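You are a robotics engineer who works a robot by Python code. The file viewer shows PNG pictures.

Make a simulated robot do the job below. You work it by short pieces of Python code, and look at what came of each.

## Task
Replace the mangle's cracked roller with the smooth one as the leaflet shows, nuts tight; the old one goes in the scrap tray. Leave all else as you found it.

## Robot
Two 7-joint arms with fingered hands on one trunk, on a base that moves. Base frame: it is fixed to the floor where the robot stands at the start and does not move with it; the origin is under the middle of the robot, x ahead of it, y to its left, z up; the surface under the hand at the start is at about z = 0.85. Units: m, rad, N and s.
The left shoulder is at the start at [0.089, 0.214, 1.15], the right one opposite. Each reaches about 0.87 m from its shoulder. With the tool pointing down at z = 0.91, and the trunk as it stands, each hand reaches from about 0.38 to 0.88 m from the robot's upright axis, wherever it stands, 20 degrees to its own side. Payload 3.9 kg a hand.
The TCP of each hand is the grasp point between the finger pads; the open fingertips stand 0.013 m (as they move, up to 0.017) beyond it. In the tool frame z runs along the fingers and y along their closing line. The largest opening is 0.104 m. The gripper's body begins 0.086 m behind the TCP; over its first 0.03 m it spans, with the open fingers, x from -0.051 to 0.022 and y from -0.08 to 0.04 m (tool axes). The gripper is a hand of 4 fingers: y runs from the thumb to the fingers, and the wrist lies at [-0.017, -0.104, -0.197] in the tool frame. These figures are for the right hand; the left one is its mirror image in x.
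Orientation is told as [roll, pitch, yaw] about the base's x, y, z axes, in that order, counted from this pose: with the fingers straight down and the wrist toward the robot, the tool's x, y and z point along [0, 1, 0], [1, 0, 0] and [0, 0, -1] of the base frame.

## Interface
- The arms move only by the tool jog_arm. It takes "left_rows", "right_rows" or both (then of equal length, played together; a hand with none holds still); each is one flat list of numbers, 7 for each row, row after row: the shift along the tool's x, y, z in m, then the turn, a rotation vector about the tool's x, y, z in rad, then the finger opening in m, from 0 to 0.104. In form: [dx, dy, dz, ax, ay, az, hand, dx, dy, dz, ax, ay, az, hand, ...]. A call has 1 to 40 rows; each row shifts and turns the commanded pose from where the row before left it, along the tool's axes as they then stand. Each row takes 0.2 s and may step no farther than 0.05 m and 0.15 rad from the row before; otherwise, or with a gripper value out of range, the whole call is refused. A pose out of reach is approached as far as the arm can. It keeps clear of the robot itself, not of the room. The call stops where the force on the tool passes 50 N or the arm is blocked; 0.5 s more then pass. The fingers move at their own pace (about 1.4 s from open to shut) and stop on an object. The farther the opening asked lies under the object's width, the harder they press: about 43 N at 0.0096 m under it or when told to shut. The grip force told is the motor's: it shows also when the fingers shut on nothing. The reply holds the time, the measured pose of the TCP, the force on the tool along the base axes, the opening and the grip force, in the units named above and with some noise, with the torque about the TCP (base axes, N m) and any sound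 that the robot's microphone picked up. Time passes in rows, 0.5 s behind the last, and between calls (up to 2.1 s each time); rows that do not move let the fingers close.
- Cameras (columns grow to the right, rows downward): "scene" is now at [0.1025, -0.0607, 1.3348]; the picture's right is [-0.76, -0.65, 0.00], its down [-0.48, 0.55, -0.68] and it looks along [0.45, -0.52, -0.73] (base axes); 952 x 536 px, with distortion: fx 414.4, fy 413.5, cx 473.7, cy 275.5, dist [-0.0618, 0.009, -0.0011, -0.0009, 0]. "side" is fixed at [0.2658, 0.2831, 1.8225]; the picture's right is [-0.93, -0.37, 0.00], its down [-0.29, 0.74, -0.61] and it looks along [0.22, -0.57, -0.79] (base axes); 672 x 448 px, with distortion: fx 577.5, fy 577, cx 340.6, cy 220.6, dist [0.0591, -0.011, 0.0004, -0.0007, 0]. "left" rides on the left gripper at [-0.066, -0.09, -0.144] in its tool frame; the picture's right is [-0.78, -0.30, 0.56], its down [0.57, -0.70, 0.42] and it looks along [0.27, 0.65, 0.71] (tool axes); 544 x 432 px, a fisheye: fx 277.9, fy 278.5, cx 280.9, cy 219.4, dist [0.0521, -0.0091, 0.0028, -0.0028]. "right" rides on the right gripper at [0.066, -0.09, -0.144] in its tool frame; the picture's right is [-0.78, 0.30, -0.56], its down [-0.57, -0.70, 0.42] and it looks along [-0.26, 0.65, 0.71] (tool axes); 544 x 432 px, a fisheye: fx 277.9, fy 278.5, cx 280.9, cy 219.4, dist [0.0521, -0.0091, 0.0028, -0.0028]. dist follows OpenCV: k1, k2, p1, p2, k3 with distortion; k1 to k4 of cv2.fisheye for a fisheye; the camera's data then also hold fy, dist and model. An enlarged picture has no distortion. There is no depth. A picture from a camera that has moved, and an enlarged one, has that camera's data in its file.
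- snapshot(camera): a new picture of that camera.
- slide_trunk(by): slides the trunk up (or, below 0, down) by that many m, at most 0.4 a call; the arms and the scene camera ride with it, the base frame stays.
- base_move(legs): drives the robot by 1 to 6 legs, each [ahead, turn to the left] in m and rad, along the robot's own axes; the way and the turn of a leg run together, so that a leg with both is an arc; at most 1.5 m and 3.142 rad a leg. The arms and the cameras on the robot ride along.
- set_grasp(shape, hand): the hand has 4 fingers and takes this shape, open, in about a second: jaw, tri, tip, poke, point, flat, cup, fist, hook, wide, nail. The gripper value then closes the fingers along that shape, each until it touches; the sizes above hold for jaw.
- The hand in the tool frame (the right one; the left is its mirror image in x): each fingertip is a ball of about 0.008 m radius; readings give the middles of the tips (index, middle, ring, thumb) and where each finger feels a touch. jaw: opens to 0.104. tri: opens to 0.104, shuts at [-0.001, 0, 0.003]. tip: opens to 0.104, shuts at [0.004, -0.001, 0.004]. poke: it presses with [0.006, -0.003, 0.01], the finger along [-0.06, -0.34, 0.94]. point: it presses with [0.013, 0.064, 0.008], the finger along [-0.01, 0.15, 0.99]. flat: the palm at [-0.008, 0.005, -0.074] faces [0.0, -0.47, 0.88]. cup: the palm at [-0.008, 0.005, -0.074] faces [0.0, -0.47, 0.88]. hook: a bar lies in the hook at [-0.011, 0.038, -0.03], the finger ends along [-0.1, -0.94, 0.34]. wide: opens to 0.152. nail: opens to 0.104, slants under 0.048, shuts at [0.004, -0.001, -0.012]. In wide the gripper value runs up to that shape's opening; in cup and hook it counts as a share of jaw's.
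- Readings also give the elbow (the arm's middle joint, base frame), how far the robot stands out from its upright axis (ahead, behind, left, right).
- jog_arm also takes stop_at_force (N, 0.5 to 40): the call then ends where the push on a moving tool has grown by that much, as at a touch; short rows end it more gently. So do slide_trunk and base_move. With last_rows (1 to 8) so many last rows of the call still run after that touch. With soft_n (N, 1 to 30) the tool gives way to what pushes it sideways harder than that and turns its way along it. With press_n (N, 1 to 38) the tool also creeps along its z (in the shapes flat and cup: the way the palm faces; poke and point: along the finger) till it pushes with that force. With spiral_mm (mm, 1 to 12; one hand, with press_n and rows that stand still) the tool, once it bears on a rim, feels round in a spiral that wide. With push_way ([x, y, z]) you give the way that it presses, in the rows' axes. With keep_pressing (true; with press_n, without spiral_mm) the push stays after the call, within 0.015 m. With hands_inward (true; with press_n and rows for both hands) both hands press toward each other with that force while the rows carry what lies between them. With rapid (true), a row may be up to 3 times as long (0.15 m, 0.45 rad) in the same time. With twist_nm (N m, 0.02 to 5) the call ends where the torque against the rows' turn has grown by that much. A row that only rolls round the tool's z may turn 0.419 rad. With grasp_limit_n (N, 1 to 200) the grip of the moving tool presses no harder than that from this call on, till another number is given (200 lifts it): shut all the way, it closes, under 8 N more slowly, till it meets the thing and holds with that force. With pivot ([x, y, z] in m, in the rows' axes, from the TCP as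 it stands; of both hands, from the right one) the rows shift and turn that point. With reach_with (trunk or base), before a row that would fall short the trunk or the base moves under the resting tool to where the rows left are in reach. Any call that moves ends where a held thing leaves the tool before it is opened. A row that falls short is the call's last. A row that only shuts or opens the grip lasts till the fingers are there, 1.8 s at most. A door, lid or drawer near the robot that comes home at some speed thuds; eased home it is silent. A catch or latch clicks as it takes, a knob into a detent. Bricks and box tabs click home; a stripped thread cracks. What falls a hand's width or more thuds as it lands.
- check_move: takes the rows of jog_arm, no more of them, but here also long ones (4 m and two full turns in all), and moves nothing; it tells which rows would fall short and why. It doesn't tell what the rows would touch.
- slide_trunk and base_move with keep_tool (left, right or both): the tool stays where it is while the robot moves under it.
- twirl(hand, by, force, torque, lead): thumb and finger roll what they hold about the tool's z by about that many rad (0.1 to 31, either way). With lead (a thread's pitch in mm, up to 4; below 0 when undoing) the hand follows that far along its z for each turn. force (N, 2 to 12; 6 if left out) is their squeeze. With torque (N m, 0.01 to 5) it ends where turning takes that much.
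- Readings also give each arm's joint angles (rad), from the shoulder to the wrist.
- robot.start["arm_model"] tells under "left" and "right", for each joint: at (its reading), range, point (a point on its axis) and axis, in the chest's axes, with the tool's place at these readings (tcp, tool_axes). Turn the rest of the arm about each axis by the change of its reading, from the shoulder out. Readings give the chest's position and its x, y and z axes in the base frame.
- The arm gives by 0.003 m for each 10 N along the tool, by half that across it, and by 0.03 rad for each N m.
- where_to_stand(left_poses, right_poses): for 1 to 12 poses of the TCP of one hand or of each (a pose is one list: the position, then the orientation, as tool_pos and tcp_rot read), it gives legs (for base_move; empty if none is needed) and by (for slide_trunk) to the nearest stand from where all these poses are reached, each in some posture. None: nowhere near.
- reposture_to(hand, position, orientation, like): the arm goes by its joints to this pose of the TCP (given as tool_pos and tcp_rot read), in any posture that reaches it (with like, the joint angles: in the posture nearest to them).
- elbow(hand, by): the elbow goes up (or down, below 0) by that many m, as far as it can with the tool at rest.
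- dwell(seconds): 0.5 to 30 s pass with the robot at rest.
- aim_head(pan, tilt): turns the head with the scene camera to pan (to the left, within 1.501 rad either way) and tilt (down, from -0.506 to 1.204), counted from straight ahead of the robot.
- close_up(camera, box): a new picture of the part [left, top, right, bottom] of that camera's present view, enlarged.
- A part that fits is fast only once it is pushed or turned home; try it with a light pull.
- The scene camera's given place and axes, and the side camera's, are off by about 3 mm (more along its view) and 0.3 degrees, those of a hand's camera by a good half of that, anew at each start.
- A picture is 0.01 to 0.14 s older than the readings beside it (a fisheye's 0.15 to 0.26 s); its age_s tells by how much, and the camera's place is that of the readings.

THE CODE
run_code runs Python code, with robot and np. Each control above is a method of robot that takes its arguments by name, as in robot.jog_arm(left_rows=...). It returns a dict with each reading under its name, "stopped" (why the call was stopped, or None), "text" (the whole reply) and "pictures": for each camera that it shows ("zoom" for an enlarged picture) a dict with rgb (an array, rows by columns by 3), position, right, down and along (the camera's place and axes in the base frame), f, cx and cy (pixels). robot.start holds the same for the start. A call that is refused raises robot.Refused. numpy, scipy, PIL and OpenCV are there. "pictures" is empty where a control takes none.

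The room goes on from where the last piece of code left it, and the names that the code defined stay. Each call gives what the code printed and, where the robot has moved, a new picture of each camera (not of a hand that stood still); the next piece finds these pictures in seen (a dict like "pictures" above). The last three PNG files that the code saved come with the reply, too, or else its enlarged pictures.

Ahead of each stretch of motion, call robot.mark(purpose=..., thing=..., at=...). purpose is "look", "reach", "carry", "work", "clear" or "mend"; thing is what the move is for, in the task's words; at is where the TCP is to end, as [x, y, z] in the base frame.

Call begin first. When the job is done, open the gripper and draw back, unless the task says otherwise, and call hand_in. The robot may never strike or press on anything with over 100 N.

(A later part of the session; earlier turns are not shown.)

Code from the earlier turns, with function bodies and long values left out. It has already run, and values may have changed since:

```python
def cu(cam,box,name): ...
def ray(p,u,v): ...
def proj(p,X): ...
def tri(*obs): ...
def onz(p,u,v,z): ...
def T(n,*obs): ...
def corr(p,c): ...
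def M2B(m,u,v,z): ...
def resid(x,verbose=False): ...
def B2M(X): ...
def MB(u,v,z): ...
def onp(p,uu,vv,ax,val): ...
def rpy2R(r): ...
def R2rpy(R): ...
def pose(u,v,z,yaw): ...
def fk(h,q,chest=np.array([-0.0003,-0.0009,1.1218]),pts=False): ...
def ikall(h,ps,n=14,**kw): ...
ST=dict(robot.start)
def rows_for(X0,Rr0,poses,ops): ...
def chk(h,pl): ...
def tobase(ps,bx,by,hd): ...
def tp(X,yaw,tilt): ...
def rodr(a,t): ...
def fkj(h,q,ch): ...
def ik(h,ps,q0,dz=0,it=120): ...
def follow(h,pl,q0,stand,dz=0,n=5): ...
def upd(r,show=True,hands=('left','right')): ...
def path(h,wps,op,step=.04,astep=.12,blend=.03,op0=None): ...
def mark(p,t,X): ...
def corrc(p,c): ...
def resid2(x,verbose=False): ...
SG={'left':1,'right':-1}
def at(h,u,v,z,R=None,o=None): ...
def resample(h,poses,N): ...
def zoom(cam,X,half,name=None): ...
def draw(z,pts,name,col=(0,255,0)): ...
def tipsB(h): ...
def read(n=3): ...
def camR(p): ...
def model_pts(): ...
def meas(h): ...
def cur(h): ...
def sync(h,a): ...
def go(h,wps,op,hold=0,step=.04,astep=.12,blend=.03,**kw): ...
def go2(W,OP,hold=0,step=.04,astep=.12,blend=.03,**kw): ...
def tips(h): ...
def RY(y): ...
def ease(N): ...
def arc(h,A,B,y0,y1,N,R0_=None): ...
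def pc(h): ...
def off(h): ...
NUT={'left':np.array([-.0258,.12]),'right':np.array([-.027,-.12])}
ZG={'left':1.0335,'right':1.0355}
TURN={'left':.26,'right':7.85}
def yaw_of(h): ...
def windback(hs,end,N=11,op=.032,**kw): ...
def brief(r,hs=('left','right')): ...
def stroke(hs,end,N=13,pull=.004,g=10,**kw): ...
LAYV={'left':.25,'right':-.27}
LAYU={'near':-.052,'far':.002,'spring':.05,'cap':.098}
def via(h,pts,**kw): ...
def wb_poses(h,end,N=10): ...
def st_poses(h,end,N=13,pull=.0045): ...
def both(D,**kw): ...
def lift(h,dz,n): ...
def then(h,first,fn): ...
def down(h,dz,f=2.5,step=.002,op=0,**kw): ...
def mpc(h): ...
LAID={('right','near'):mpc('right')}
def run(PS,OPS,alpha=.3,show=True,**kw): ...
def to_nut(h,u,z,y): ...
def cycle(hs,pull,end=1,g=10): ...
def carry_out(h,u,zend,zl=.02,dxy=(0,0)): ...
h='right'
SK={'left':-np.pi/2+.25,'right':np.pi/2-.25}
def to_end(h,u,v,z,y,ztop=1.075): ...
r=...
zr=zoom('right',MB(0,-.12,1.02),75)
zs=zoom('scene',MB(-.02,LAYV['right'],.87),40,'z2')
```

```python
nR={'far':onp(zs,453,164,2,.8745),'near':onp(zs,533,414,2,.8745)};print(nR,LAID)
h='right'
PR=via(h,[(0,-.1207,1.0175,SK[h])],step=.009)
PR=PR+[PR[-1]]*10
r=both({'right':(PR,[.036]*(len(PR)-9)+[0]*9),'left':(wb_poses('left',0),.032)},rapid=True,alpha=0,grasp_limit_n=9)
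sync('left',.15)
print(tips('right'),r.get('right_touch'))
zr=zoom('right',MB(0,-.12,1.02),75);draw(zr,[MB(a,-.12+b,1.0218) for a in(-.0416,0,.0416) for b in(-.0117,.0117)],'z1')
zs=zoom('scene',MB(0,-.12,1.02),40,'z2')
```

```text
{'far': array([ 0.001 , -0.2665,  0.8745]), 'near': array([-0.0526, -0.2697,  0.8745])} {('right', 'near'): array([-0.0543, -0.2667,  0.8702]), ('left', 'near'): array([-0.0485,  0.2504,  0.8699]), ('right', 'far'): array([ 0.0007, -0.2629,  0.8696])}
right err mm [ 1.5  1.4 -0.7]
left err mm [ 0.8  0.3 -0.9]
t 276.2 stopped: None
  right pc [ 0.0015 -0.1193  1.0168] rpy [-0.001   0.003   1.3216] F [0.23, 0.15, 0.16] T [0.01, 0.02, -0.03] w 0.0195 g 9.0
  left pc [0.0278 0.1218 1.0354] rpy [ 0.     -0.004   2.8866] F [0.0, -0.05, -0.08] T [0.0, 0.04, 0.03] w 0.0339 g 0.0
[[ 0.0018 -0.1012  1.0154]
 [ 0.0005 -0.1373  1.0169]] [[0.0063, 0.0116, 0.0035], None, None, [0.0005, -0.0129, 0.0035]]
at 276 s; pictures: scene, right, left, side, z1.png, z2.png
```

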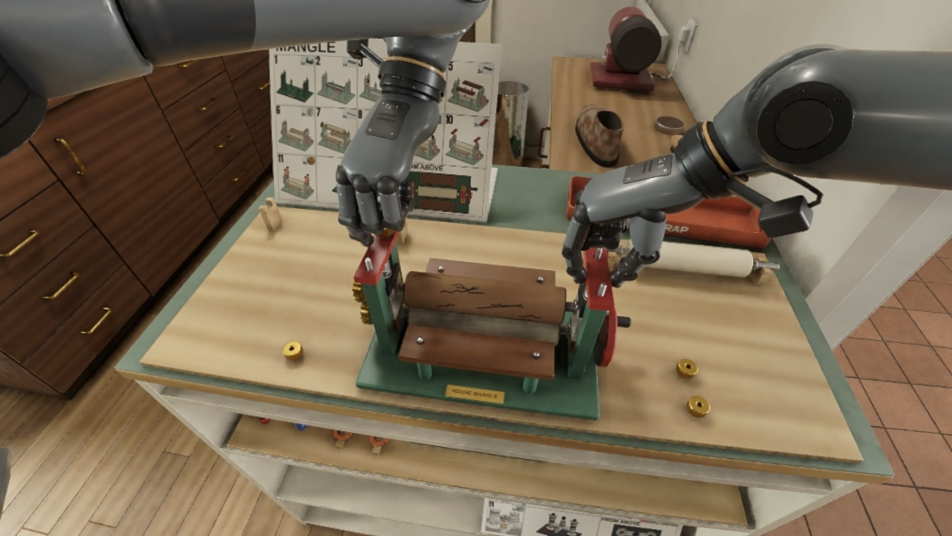

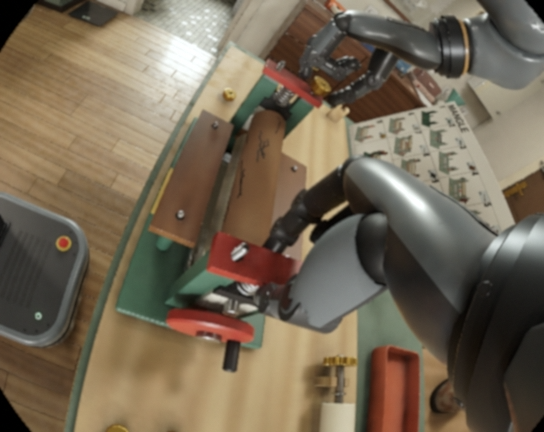

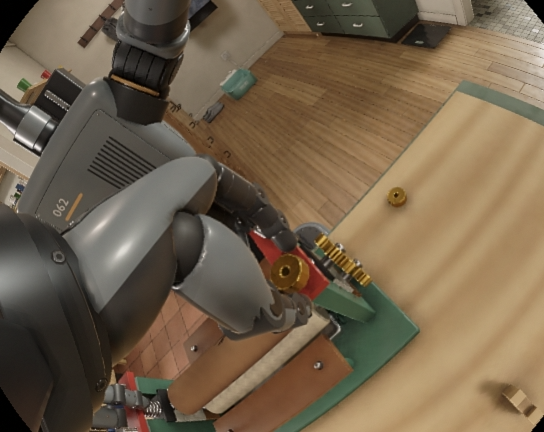

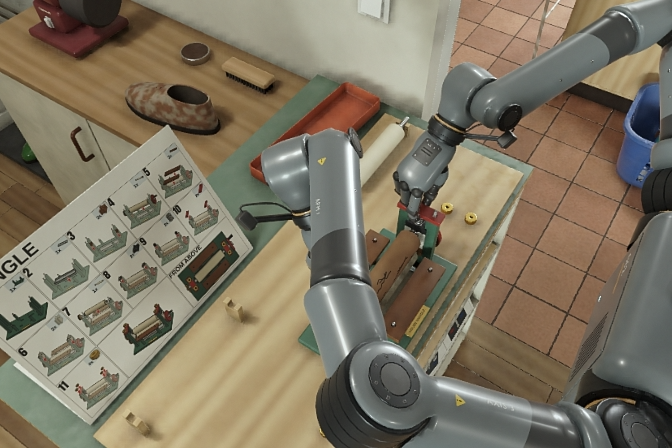

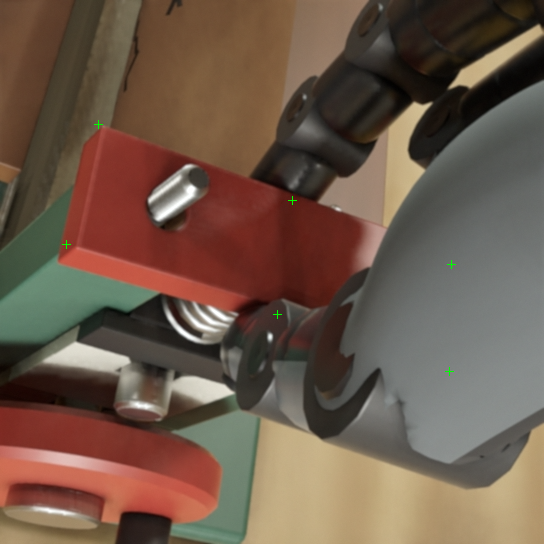

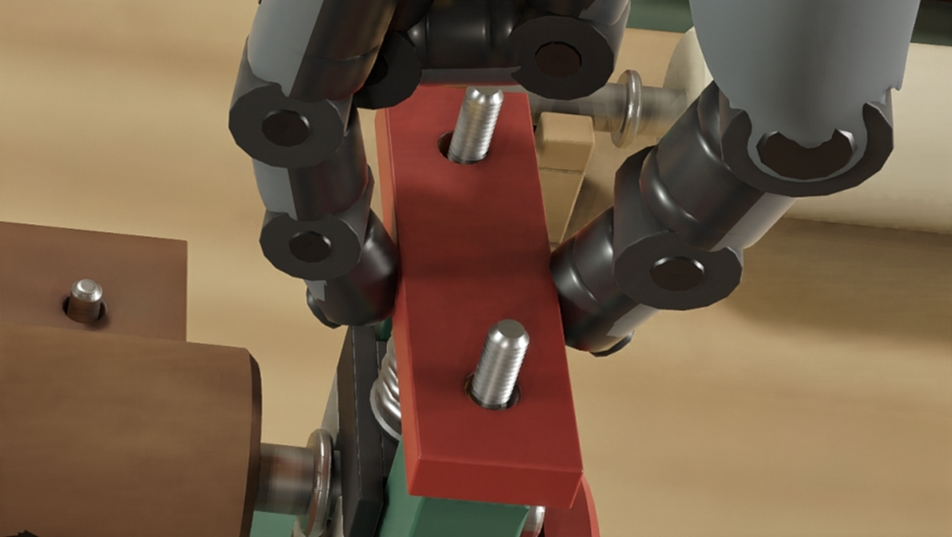

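```python
BARPICK={'right':mpc('right')}
h='right';mark('carry','red bar',at(h,-.026,-.268,.879)[0])
r=run({h:lift(h,.03,6)},{h:[0]*6},stop_at_force=6,alpha=0)
zs=zoom('scene',MB(0,-.12,1.035),40,'z1')
if not r['stopped']:
    sync(h,.5)
    PR=via(h,[(0,-.125,1.07,SK[h]),(-.02,-.24,1.05,SK[h]),(-.0255,-.268,.96,SK[h]),(-.0255,-.268,.895,SK[h])],step=.028)
    r=both({'right':(PR,0),'left':(st_poses('left',1,pull=0),0)},rapid=True,alpha=0,grasp_limit_n=10);sync(h,.7);brief(r,['left'])
    zs=zoom('scene',MB(-.02,LAYV['right'],.88),40,'z2');zr=zoom('right',MB(-.035,-.268,.885),75,'z3')
```

```text
right err mm [ 0.3 -0.2  0.4]
t 277.8 stopped: None
  right pc [ 0.0003 -0.1209  1.0479] rpy [-0.003   0.001   1.3216] F [0.1, 0.1, -1.4] T [-0.03, -0.02, 0.0] w 0.0195 g 8.7
right err mm [-0.7 -1.  -1.1]
left err mm [ 1.  -1.9 -1.8]
t 281.7 stopped: None
  right pc [-0.0262 -0.269   0.8939] rpy [0.003  0.002  1.3216] F [-0.11, -0.18, -1.14] T [0.04, -0.04, 0.02] w 0.0191 g 10.3
  left pc [0.028  0.1196 1.0349] rpy [-0.004   0.001  -0.8994] F [-0.8, 3.32, 0.29] T [0.01, 0.01, -0.02] w 0.0223 g 9.7
left turns 3.18 pc [0.028  0.1196 1.0349] F [-0.8, 3.32, 0.29] Tz -0.02 w 0.0223 g 9.7
at 282 s; pictures: scene, right, left, side, z1.png, z2.png, z3.png
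```

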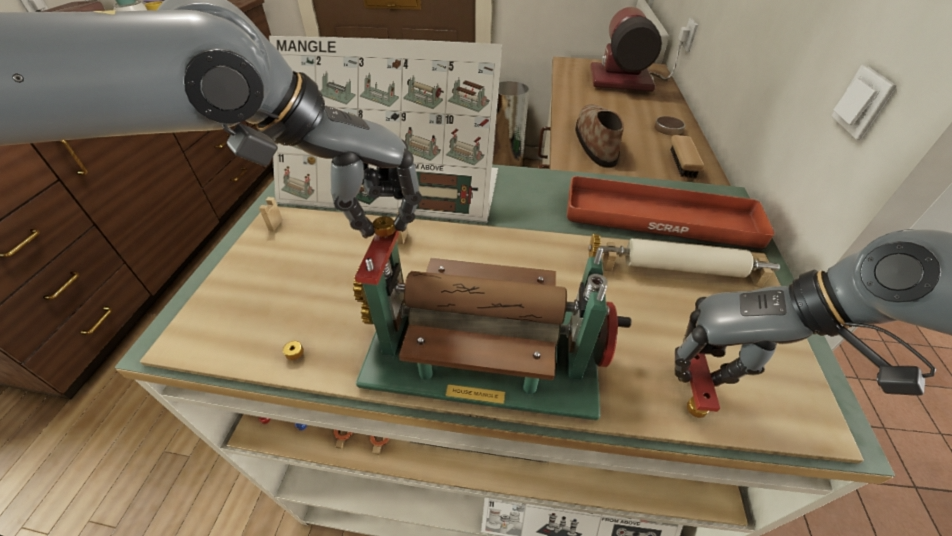

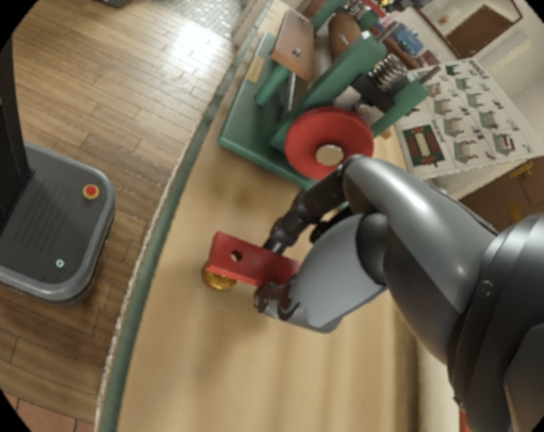

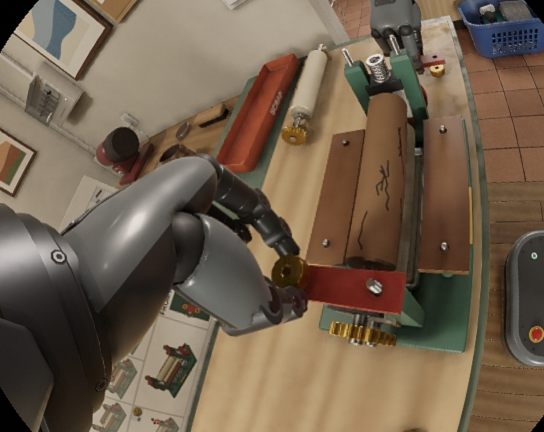

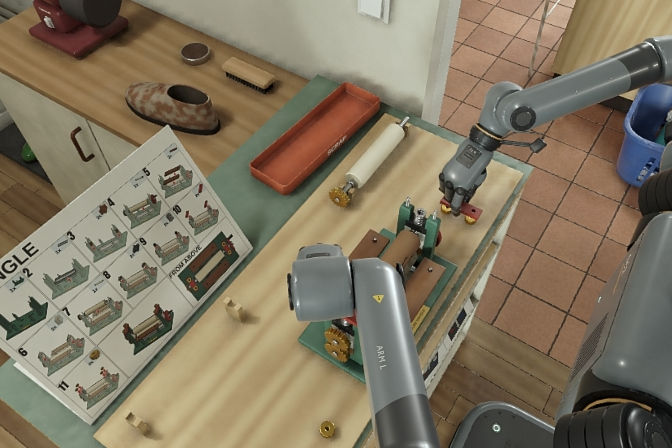

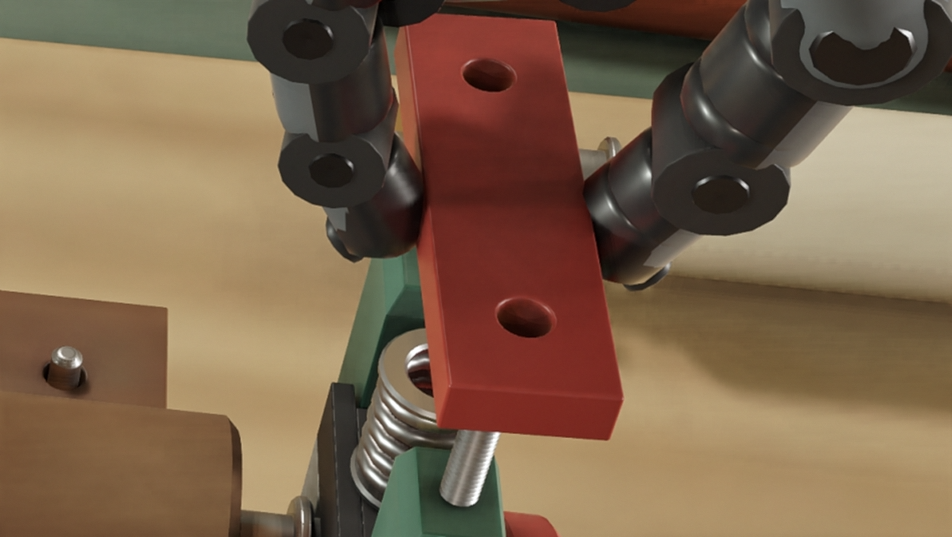

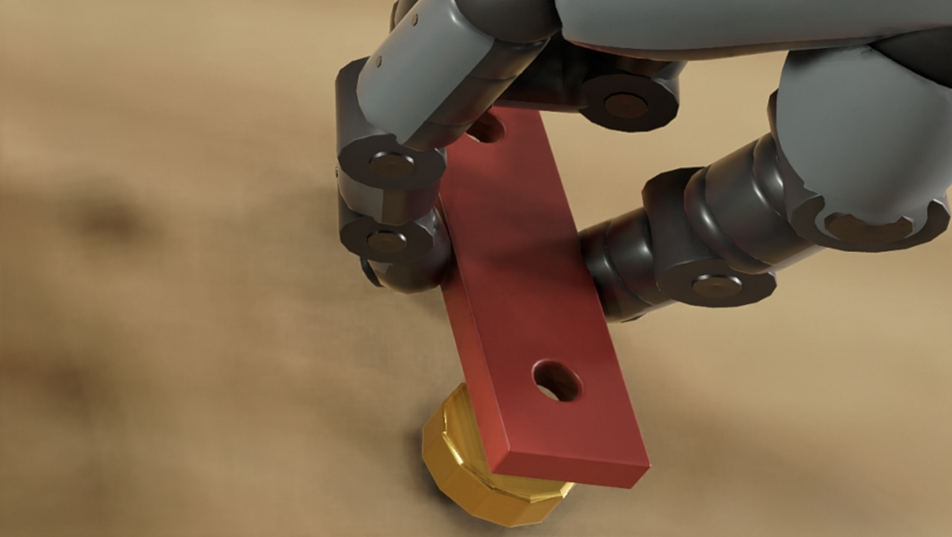

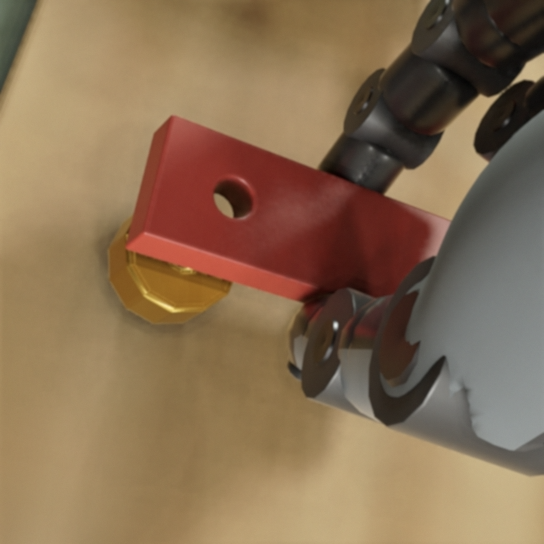

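```python
r=down('right',.024,2,step=.0024)
LAID[('right','bar')]=mpc('right')
zs=zoom('scene',MB(0,-.12,1.0),32);draw(zs,[MB(0,-.12,z) for z in(.986,1.0,1.013)],'z1')
za=zoom('left',MB(0,-.12,1.0),36);draw(za,[MB(0,-.12,z) for z in(.986,1.0,1.013)],'z2')
zd=zoom('side',MB(0,-.12,1.0),28);draw(zd,[MB(0,-.12,z) for z in(.986,1.0,1.013)],'z3');
```

```text
right err mm [0.7 1.7 0. ]
t 284.1 stopped: stopped in row 10 (right hand): the force on the tool changed by as much as was asked; the commanded pose now lies on the row's line, as far along as the tool got
  right pc [-0.0254 -0.267   0.8787] rpy [0.003  0.002  1.3216] F [-0.2, 0.3, 0.4] T [0.02, -0.03, -0.02] w 0.0191 g 10.2
at 284 s; pictures: scene, right, side, z1.png, z2.png, z3.png
```

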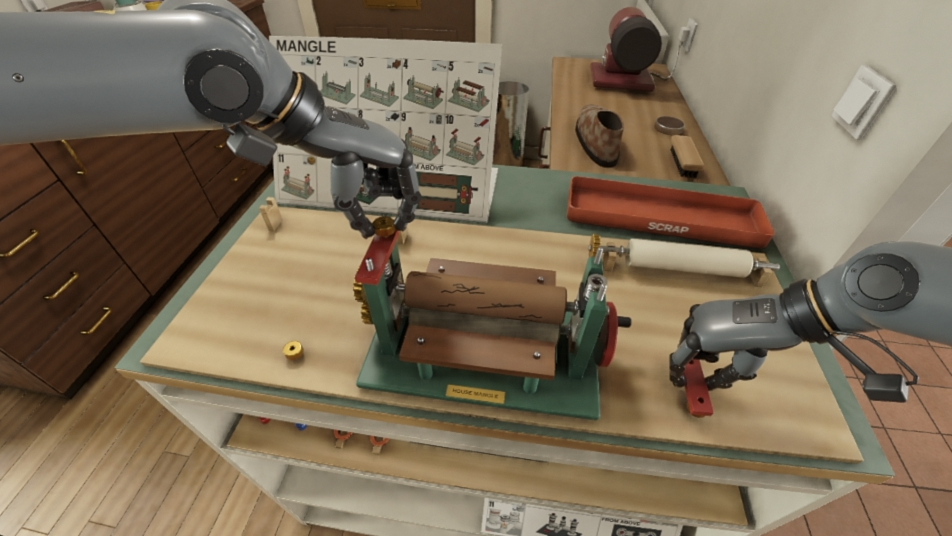

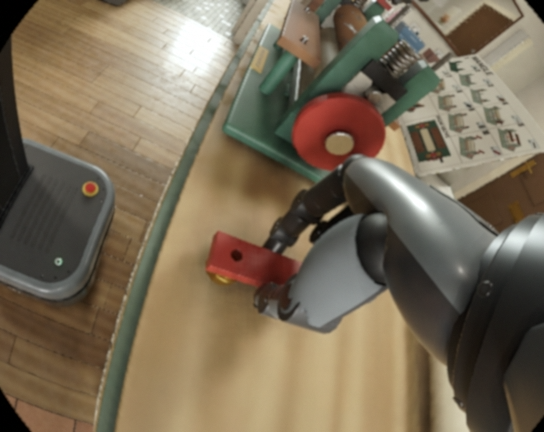

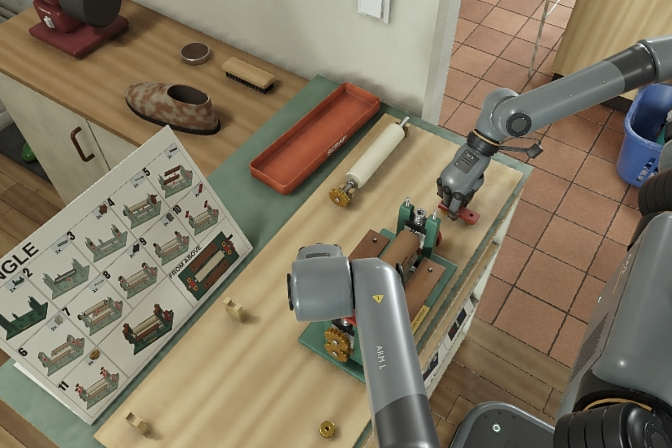

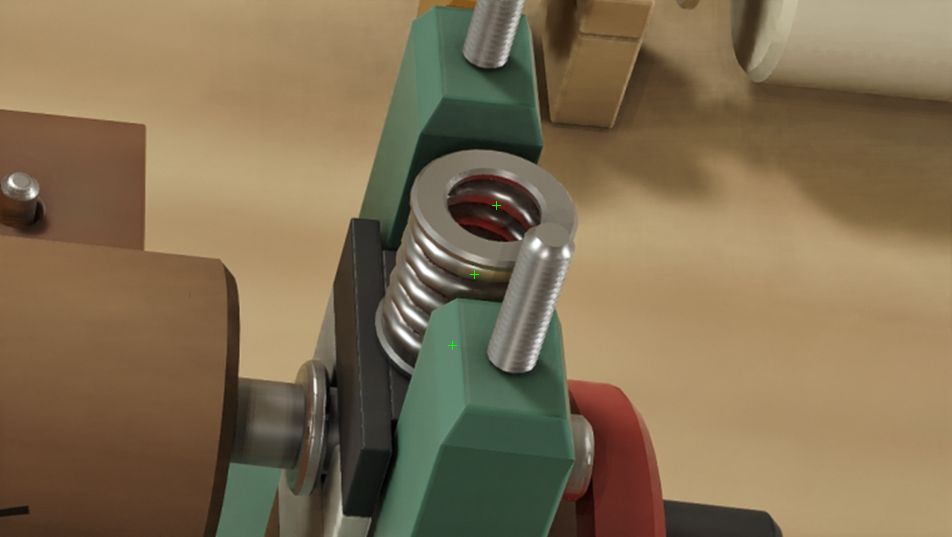

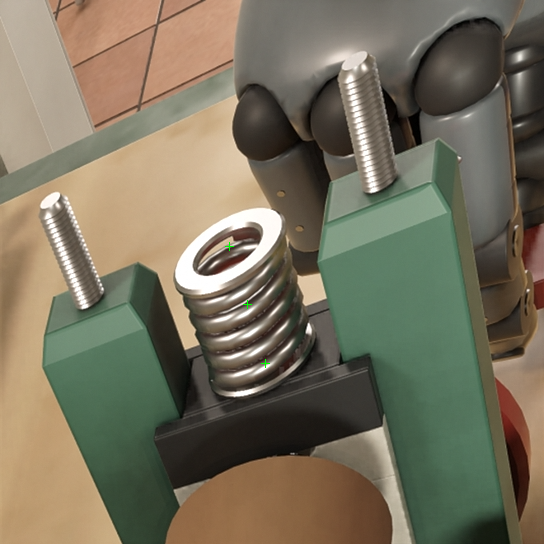

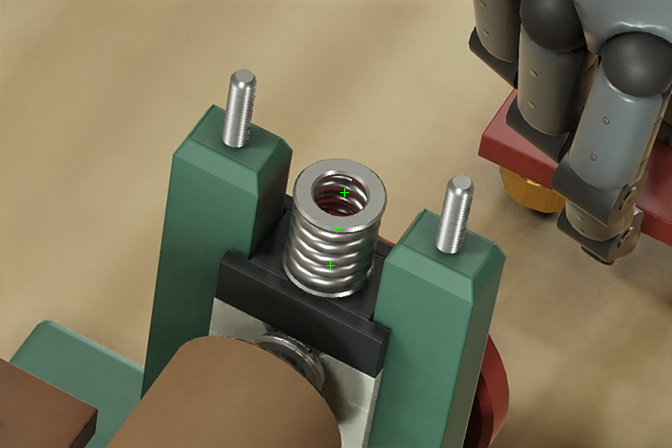

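```python
print(B2M(tri((zs,494,207),(za,230,250),(zd,340,192))[0]),onp(zs,411,195,2,1.0125),onp(zs,578,218,2,1.0125),onp(zs,447,202,2,1.0125),onp(zs,541,214,2,1.0125))
print('studs',B2M(tri((zs,548,235),(za,357,60),(zd,460,184))[0]),B2M(tri((za,51,199),(zd,242,76))[0]))
h='right';sync(h,.5)
mark('reach','spring',at(h,0,-.12,1.005)[0])
r=both({'right':(to_end('right',0,-.12,1.035,SK['right']),.034),'left':(wb_poses('left',0),.032)},rapid=True,alpha=.15)
sync('right',.6)
zs=zoom('scene',MB(-.02,LAYV['right'],.88),40,'z1')
```

```text
[ 0.0005 -0.12    1.0122] [ 0.0007 -0.1094  1.0125] [-0.0002 -0.1303  1.0125] [ 0.0001 -0.1139  1.0125] [-0.0002 -0.1257  1.0125]
studs [-0.0267 -0.1194  1.0357] [ 0.0274 -0.119   1.0362]
right err mm [-0.6 -2.  -0.4]
left err mm [ 1.7 -1.7 -0.5]
t 287.8 stopped: None
  right pc [-0.0006 -0.122   1.0346] rpy [0.     0.002  1.3226] F [-0.2, -0.4, 0.0] T [0.01, -0.02, 0.01] w 0.0344 g 0.1
  left pc [0.0287 0.1198 1.0362] rpy [ 0.001  -0.004   2.8836] F [-0.2, 0.3, 0.2] T [0.0, -0.03, -0.01] w 0.0322 g 0.1
at 288 s; pictures: scene, right, left, side, z1.png
```

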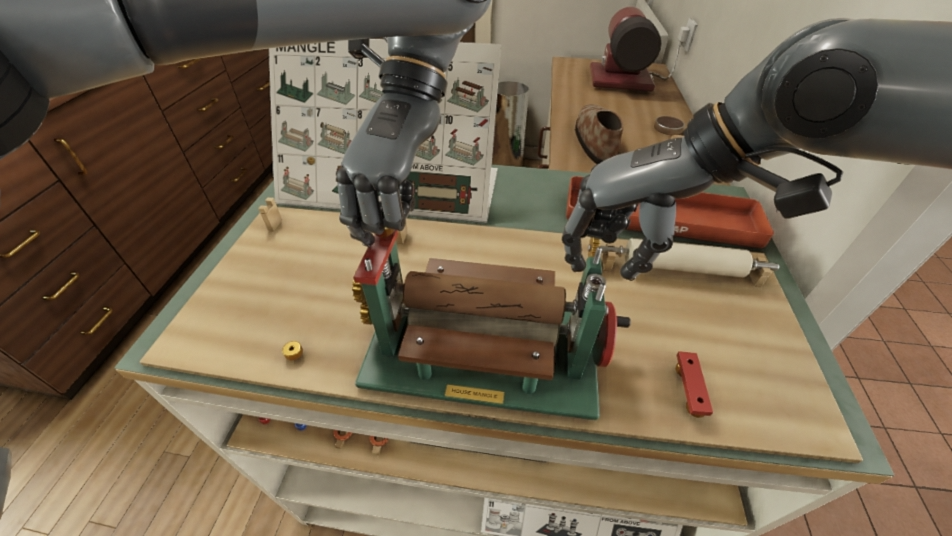

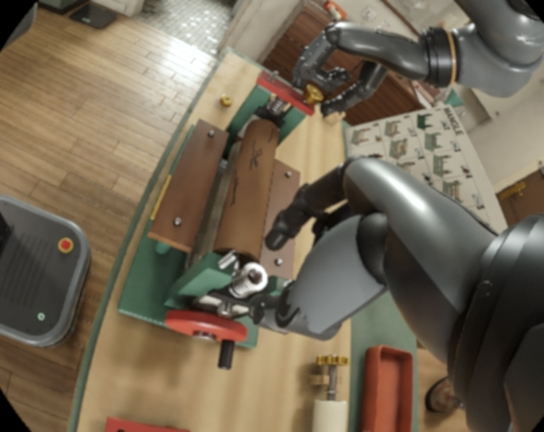

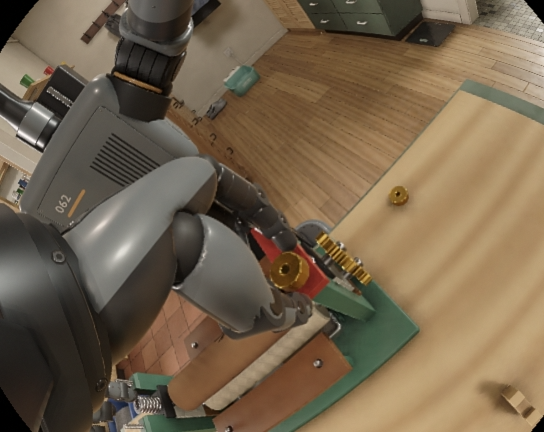

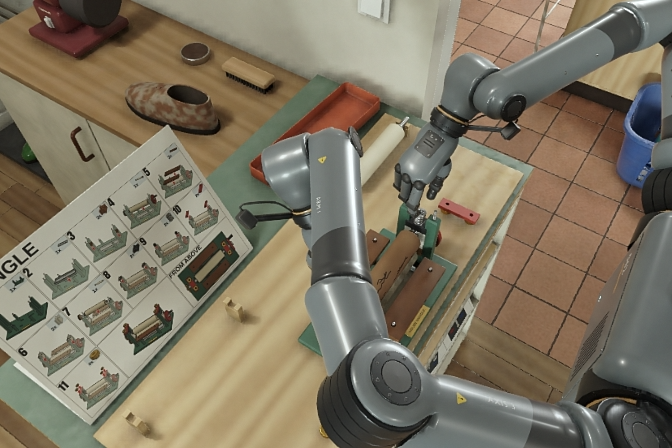

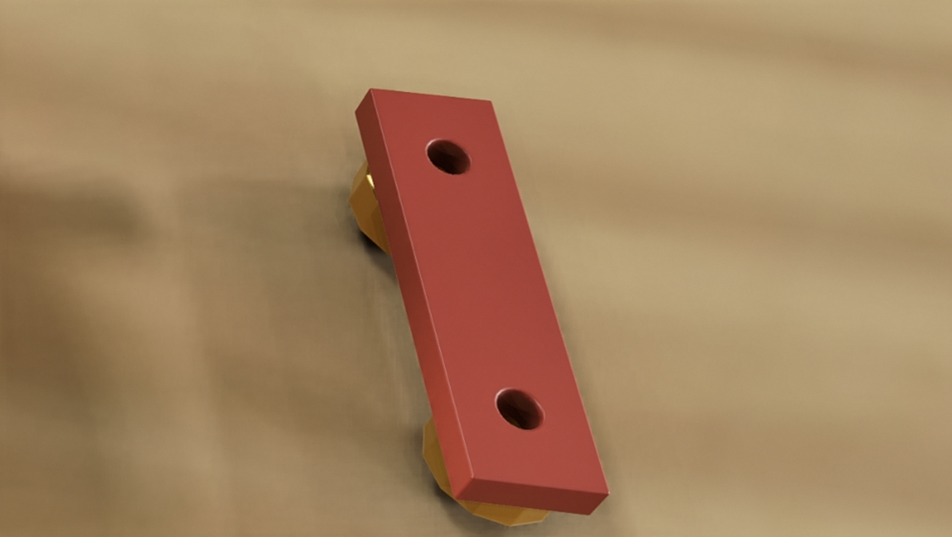

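```python
def alltips(h):
    X,R=meas(h);return [X+R@np.array(t) for t in ST[h+'_fingertips']]
zs=zoom('scene',MB(0,-.12,1.055),50);draw(zs,alltips('right'),'z1')
zd=zoom('side',MB(0,-.12,1.055),36);draw(zd,alltips('right'),'z2')
za=zoom('left',MB(0,-.12,1.055),45);draw(za,alltips('right'),'z3')
print(ST['right_fingertips'],[B2M(t) for t in alltips('right')])
```

```text
[[0.0089, 0.0241, 0.004], [-0.0118, -0.0027, -0.0456], [-0.0296, -0.0066, -0.0537], [0.0003, -0.0258, 0.0037]] [array([ 0.0011, -0.0964,  1.0336]), array([ 0.0146, -0.1274,  1.0832]), array([ 0.0309, -0.1355,  1.0913]), array([-0.0028, -0.1469,  1.034 ])]
at 288 s; pictures: z1.png, z2.png, z3.png
```

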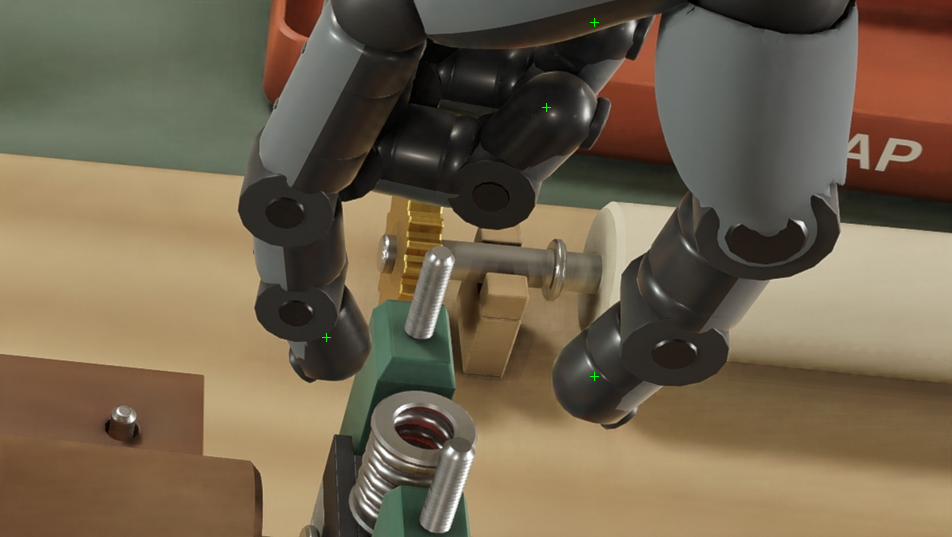

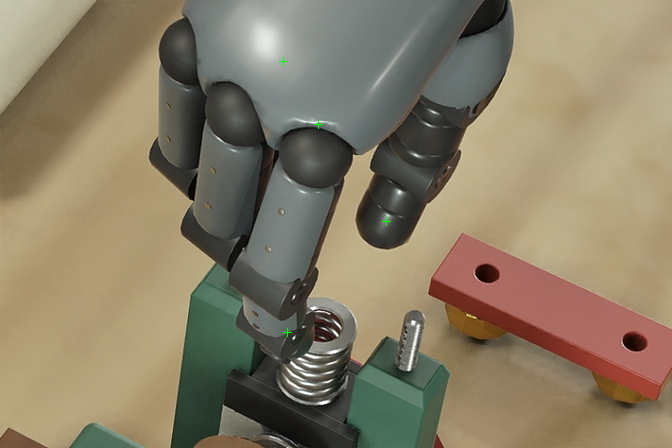

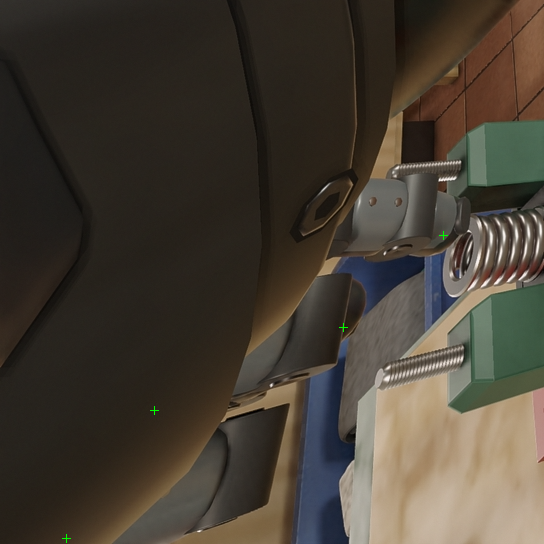

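```python
X,R=meas('right')
def ontool(p,uu,vv,x):
    o,d=ray(p,uu,vv);a=R.T@(o-X);b=R.T@d;t=(x-a[0])/b[0];return a+b*t,B2M(o+d*t)
print('mid DIP',ontool(zs,490,197,-.0025));print('mid PIP approx',ontool(zs,345,165,-.0025))
print('idx PIP',ontool(zs,285,212,.019));print('idx DIP',ontool(zs,295,313,.018));print('thumb IP',ontool(zs,674,354,.009))
print('ring DIP',ontool(zs,565,65,-.022))
print('mid PIP low far edge',onp(za,336,364,1,-.10),onp(za,350,275,1,-.10),'mid DIP low',onp(za,366,305,1,-.118),'ring',onp(za,288,405,1,-.105),onp(za,268,505,1,-.105))
```

```text
mid DIP (array([-0.0025,  0.0022, -0.0299]), array([ 0.0068, -0.1204,  1.0675]))
mid PIP approx (array([-0.0025,  0.029 , -0.029 ]), array([ 0.0134, -0.0943,  1.0666]))
idx PIP (array([ 0.019 ,  0.0359, -0.0322]), array([-0.0057, -0.0824,  1.0697]))
idx DIP (array([ 0.018 ,  0.0302, -0.0081]), array([-0.0062, -0.0882,  1.0456]))
thumb IP (array([ 0.009 , -0.0365, -0.0142]), array([-0.0139, -0.1551,  1.0519]))
ring DIP (array([-0.022 , -0.0039, -0.0483]), array([ 0.0242, -0.131 ,  1.0859]))
mid PIP low far edge [ 0.0256 -0.1     1.0577] [ 0.0059 -0.1     1.0559] mid DIP low [ 0.0056 -0.118   1.0424] ring [ 0.0295 -0.105   1.0651] [ 0.0471 -0.105   1.0669]
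at 288 s; pictures: none, as the robot has not moved
```

```python
h='right'
PR=via(h,[(0.0003,-.12,1.0065,SK[h])],step=.008)
PL=st_poses('left',1,pull=0)
PR=PR+[PR[-1]]*(len(PL)-len(PR));nn=8
r=both({'right':(PR,[.032]*nn+[0]*(len(PR)-nn)),'left':(PL,0)},rapid=True,alpha=0,grasp_limit_n=9);brief(r,['left'])
print(tips('right'),r.get('right_touch'))
zr=zoom('right',MB(0,-.12,1.005),55,'z1');zs=zoom('scene',MB(0,-.12,1.01),36,'z2')
```

```text
right err mm [ 0.8  0.1 -0.6]
left err mm [-0.2 -1.2 -1.2]
t 291.5 stopped: None
  right pc [ 0.0011 -0.1199  1.0059] rpy [0.     0.002  1.3226] F [0.12, -0.08, 0.07] T [0.03, -0.01, 0.0] w 0.018 g 4.2
  left pc [0.0268 0.1203 1.0359] rpy [ 0.     -0.001  -0.9024] F [-0.15, 0.91, 0.05] T [0.0, -0.01, -0.04] w 0.0201 g 9.0
left turns 3.58 pc [0.0268 0.1203 1.0359] F [-0.15, 0.91, 0.05] Tz -0.04 w 0.0201 g 9.0 
[[ 0.0019 -0.1043  1.0046]
 [ 0.0002 -0.1385  1.0065]] [[0.0069, 0.008, 0.0034], None, None, [0.0013, -0.0119, 0.0014]]
at 291 s; pictures: scene, right, left, side, z1.png, z2.png
```

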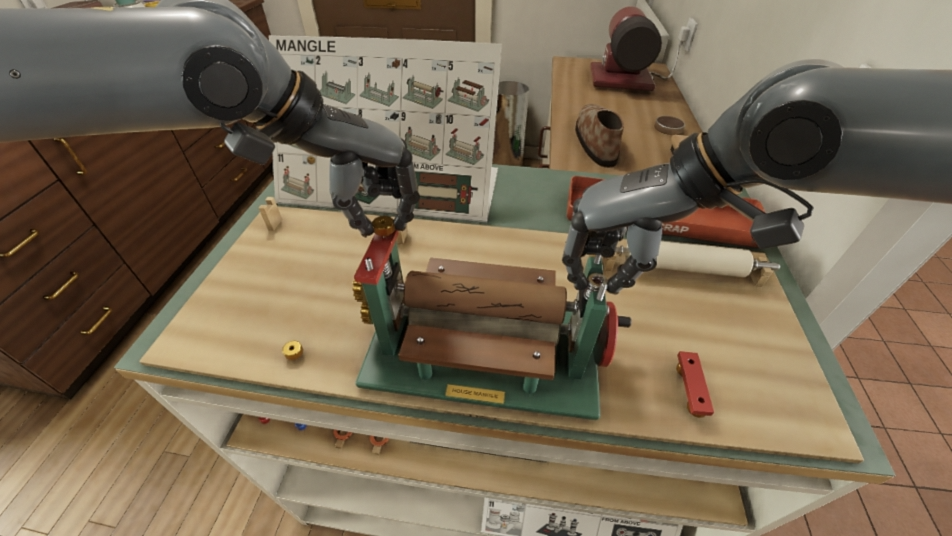

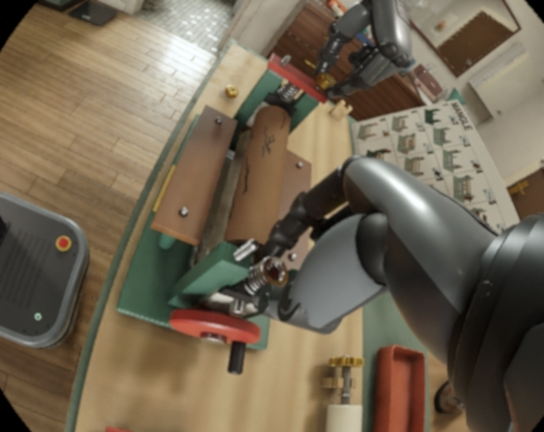

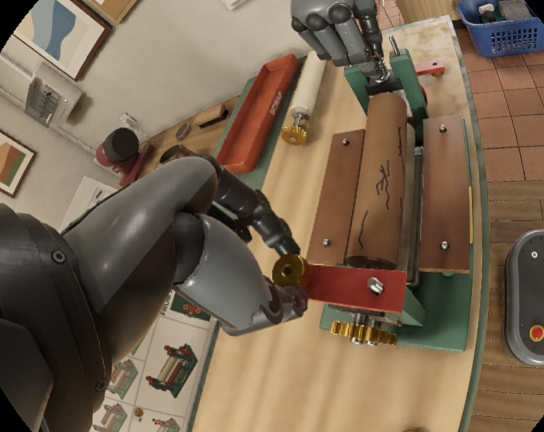

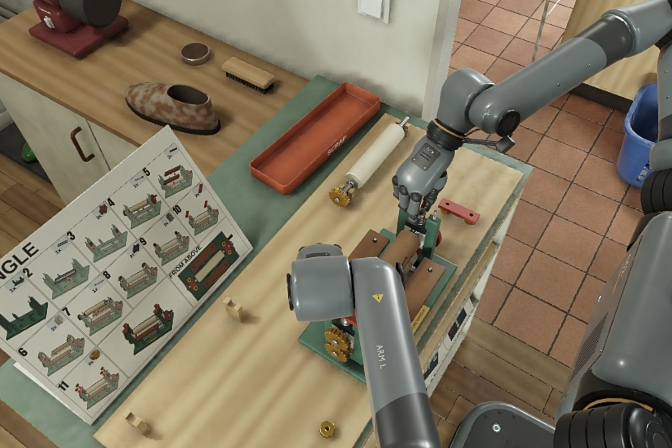

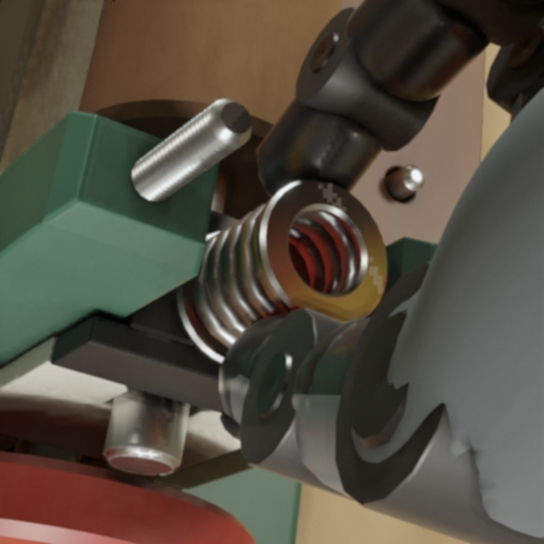

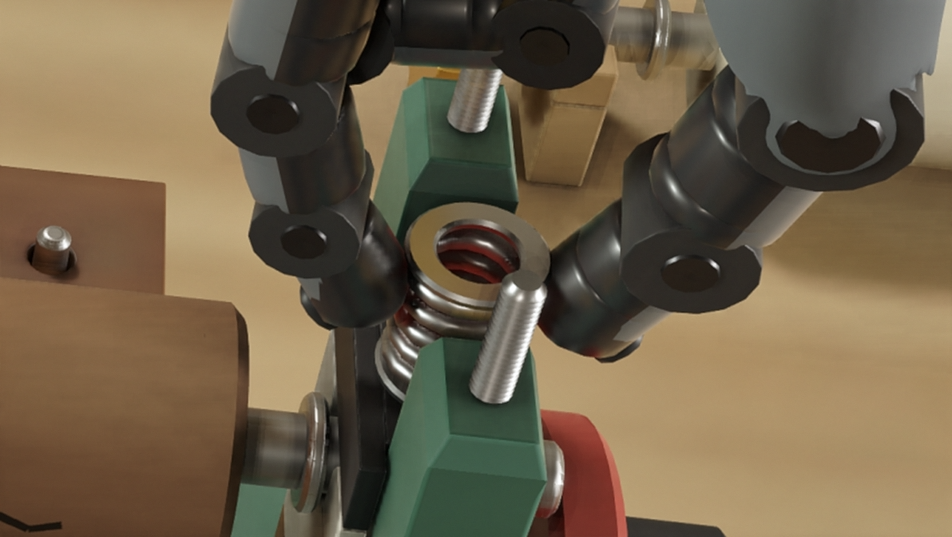

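```python
SPRPICK={'right':mpc('right')}
h='right';LAYU['spring']=.052;mark('carry','spring',at(h,LAYU['spring'],-.268,.878)[0])
r=run({h:lift(h,.024,5)},{h:[0]*5},stop_at_force=5,alpha=0)
zs=zoom('scene',MB(0,-.12,1.01),36,'z1')
if not r['stopped'] and r['right_gripper_width']>.012:
    sync(h,.5)
    PR=via(h,[(0,-.12,1.075,SK[h]),(.04,-.24,1.05,SK[h]),(LAYU['spring'],-.268,.96,SK[h]),(LAYU['spring'],-.268,.893,SK[h])],step=.032)
    r=both({'right':(PR,0),'left':(wb_poses('left',0),.032)},rapid=True,alpha=.15);sync(h,.6)
    zs=zoom('scene',MB(.05,-.268,.885),36,'z2')
    zd=zoom('side',MB(0,-.12,1.0),22);draw(zd,[MB(0,-.12,z) for z in(.986,.996)],'z3')
```

```text
right err mm [0.7 0.6 0.8]
t 292.8 stopped: None
  right pc [ 0.001  -0.1194  1.0313] rpy [0.     0.002  1.3226] F [-0.9, -0.3, -1.0] T [0.02, -0.04, 0.0] w 0.0176 g 4.8
right err mm [0.5 2.8 0.8]
left err mm [ 0.7 -2.  -1.6]
t 295.8 stopped: None
  right pc [ 0.0525 -0.2651  0.8938] rpy [-0.004  -0.005   1.3176] F [0.2, 0.3, -0.4] T [0.01, -0.01, -0.01] w 0.0161 g 4.0
  left pc [0.0277 0.1195 1.0355] rpy [-0.002  -0.006   2.8826] F [-0.7, 0.4, -0.6] T [-0.01, 0.01, 0.04] w 0.0316 g 0.0
at 296 s; pictures: scene, right, left, side, z1.png, z2.png, z3.png
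```

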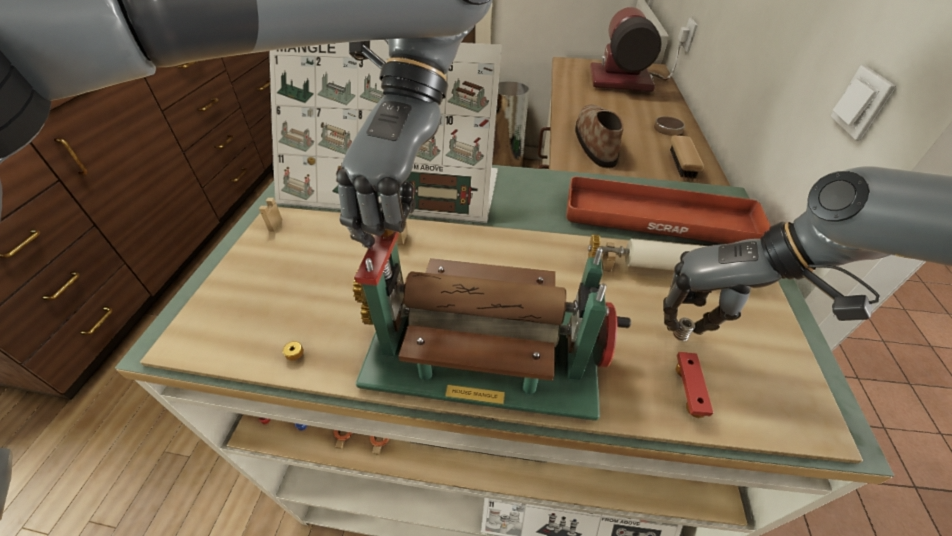

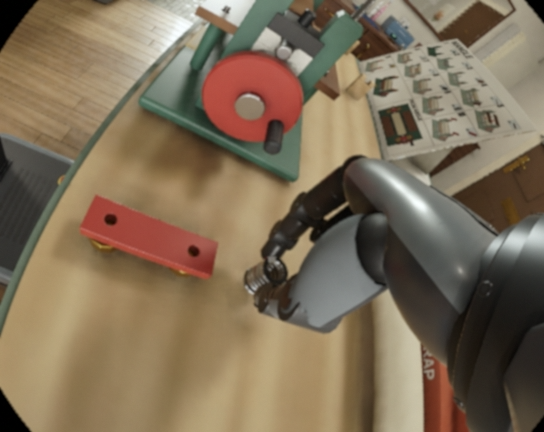

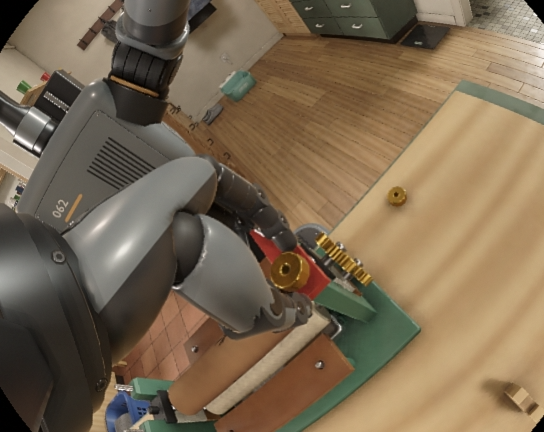

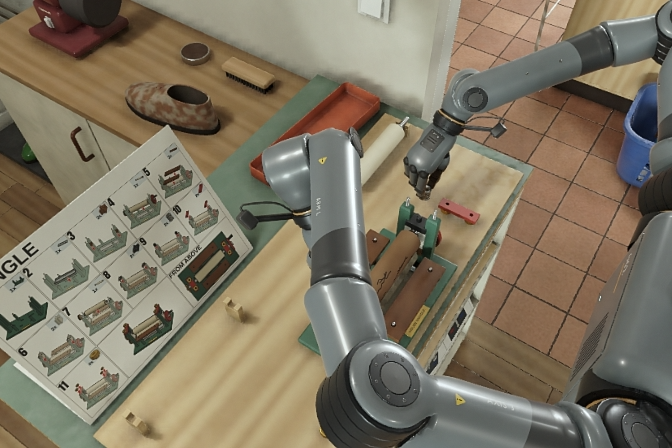

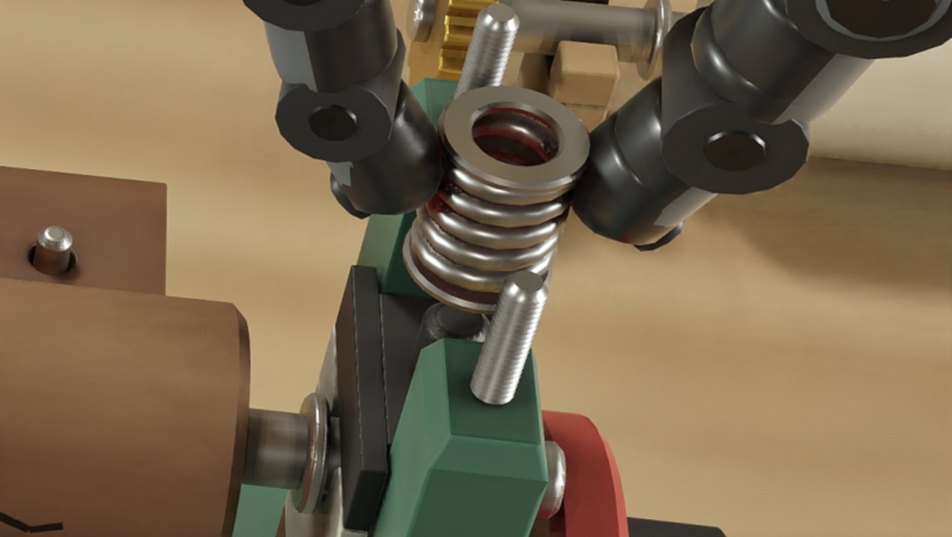

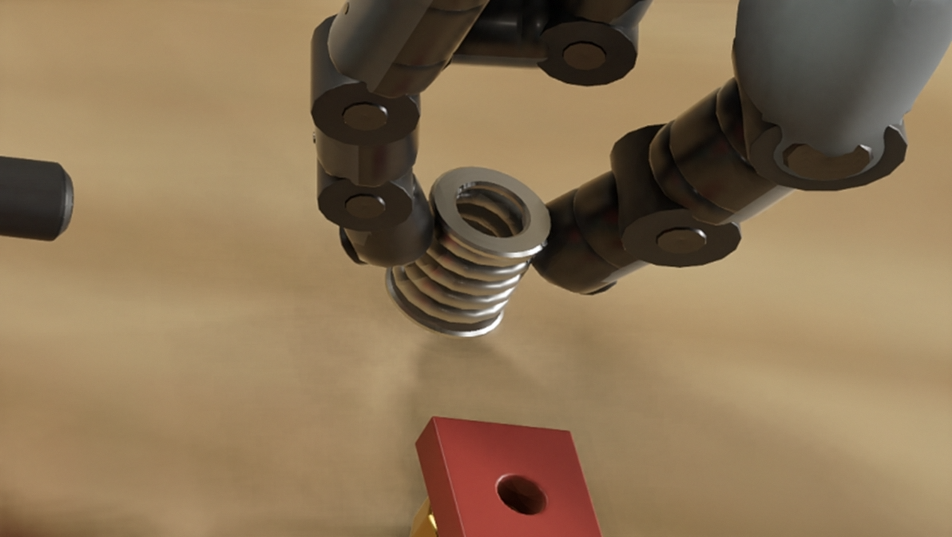

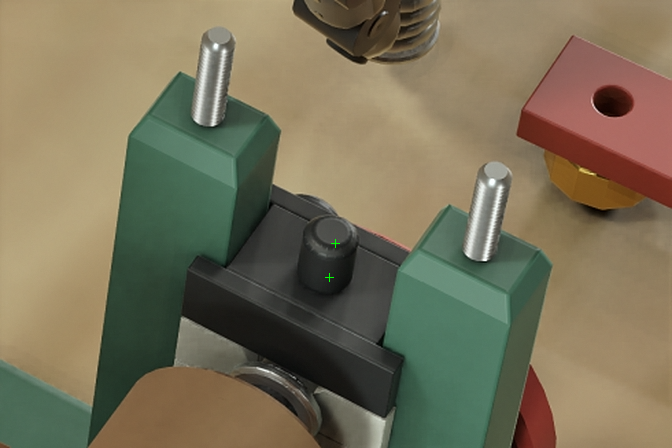

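```python
print('peg top',onp(zd,335,232,1,-.12),'peg dia',onp(zd,299,268,1,-.12),onp(zd,355,274,1,-.12))
r=down('right',.024,1.8,step=.0022)
LAID[('right','spring')]=mpc('right')
zs=zoom('scene',MB(.05,-.268,.875),36);draw(zs,[MB(*mpc('right')[:2],z) for z in(.858,.8845)],'z1');zr=zoom('right',MB(.05,-.268,.875),55,'z2')
```

```text
peg top [ 0.0004 -0.12    0.9989] peg dia [ 0.006  -0.12    0.9844] [-0.0047 -0.12    0.9903]
right err mm [-0.3 -1.7  0. ]
t 297.9 stopped: stopped in row 8 (right hand): the force on the tool changed by as much as was asked; the commanded pose now lies on the row's line, as far along as the tool got
  right pc [ 0.0521 -0.2678  0.8802] rpy [-0.004  -0.005   1.3176] F [0.1, 0.0, -0.1] T [0.01, -0.02, -0.01] w 0.0155 g 4.6
at 298 s; pictures: scene, right, side, z1.png, z2.png
```

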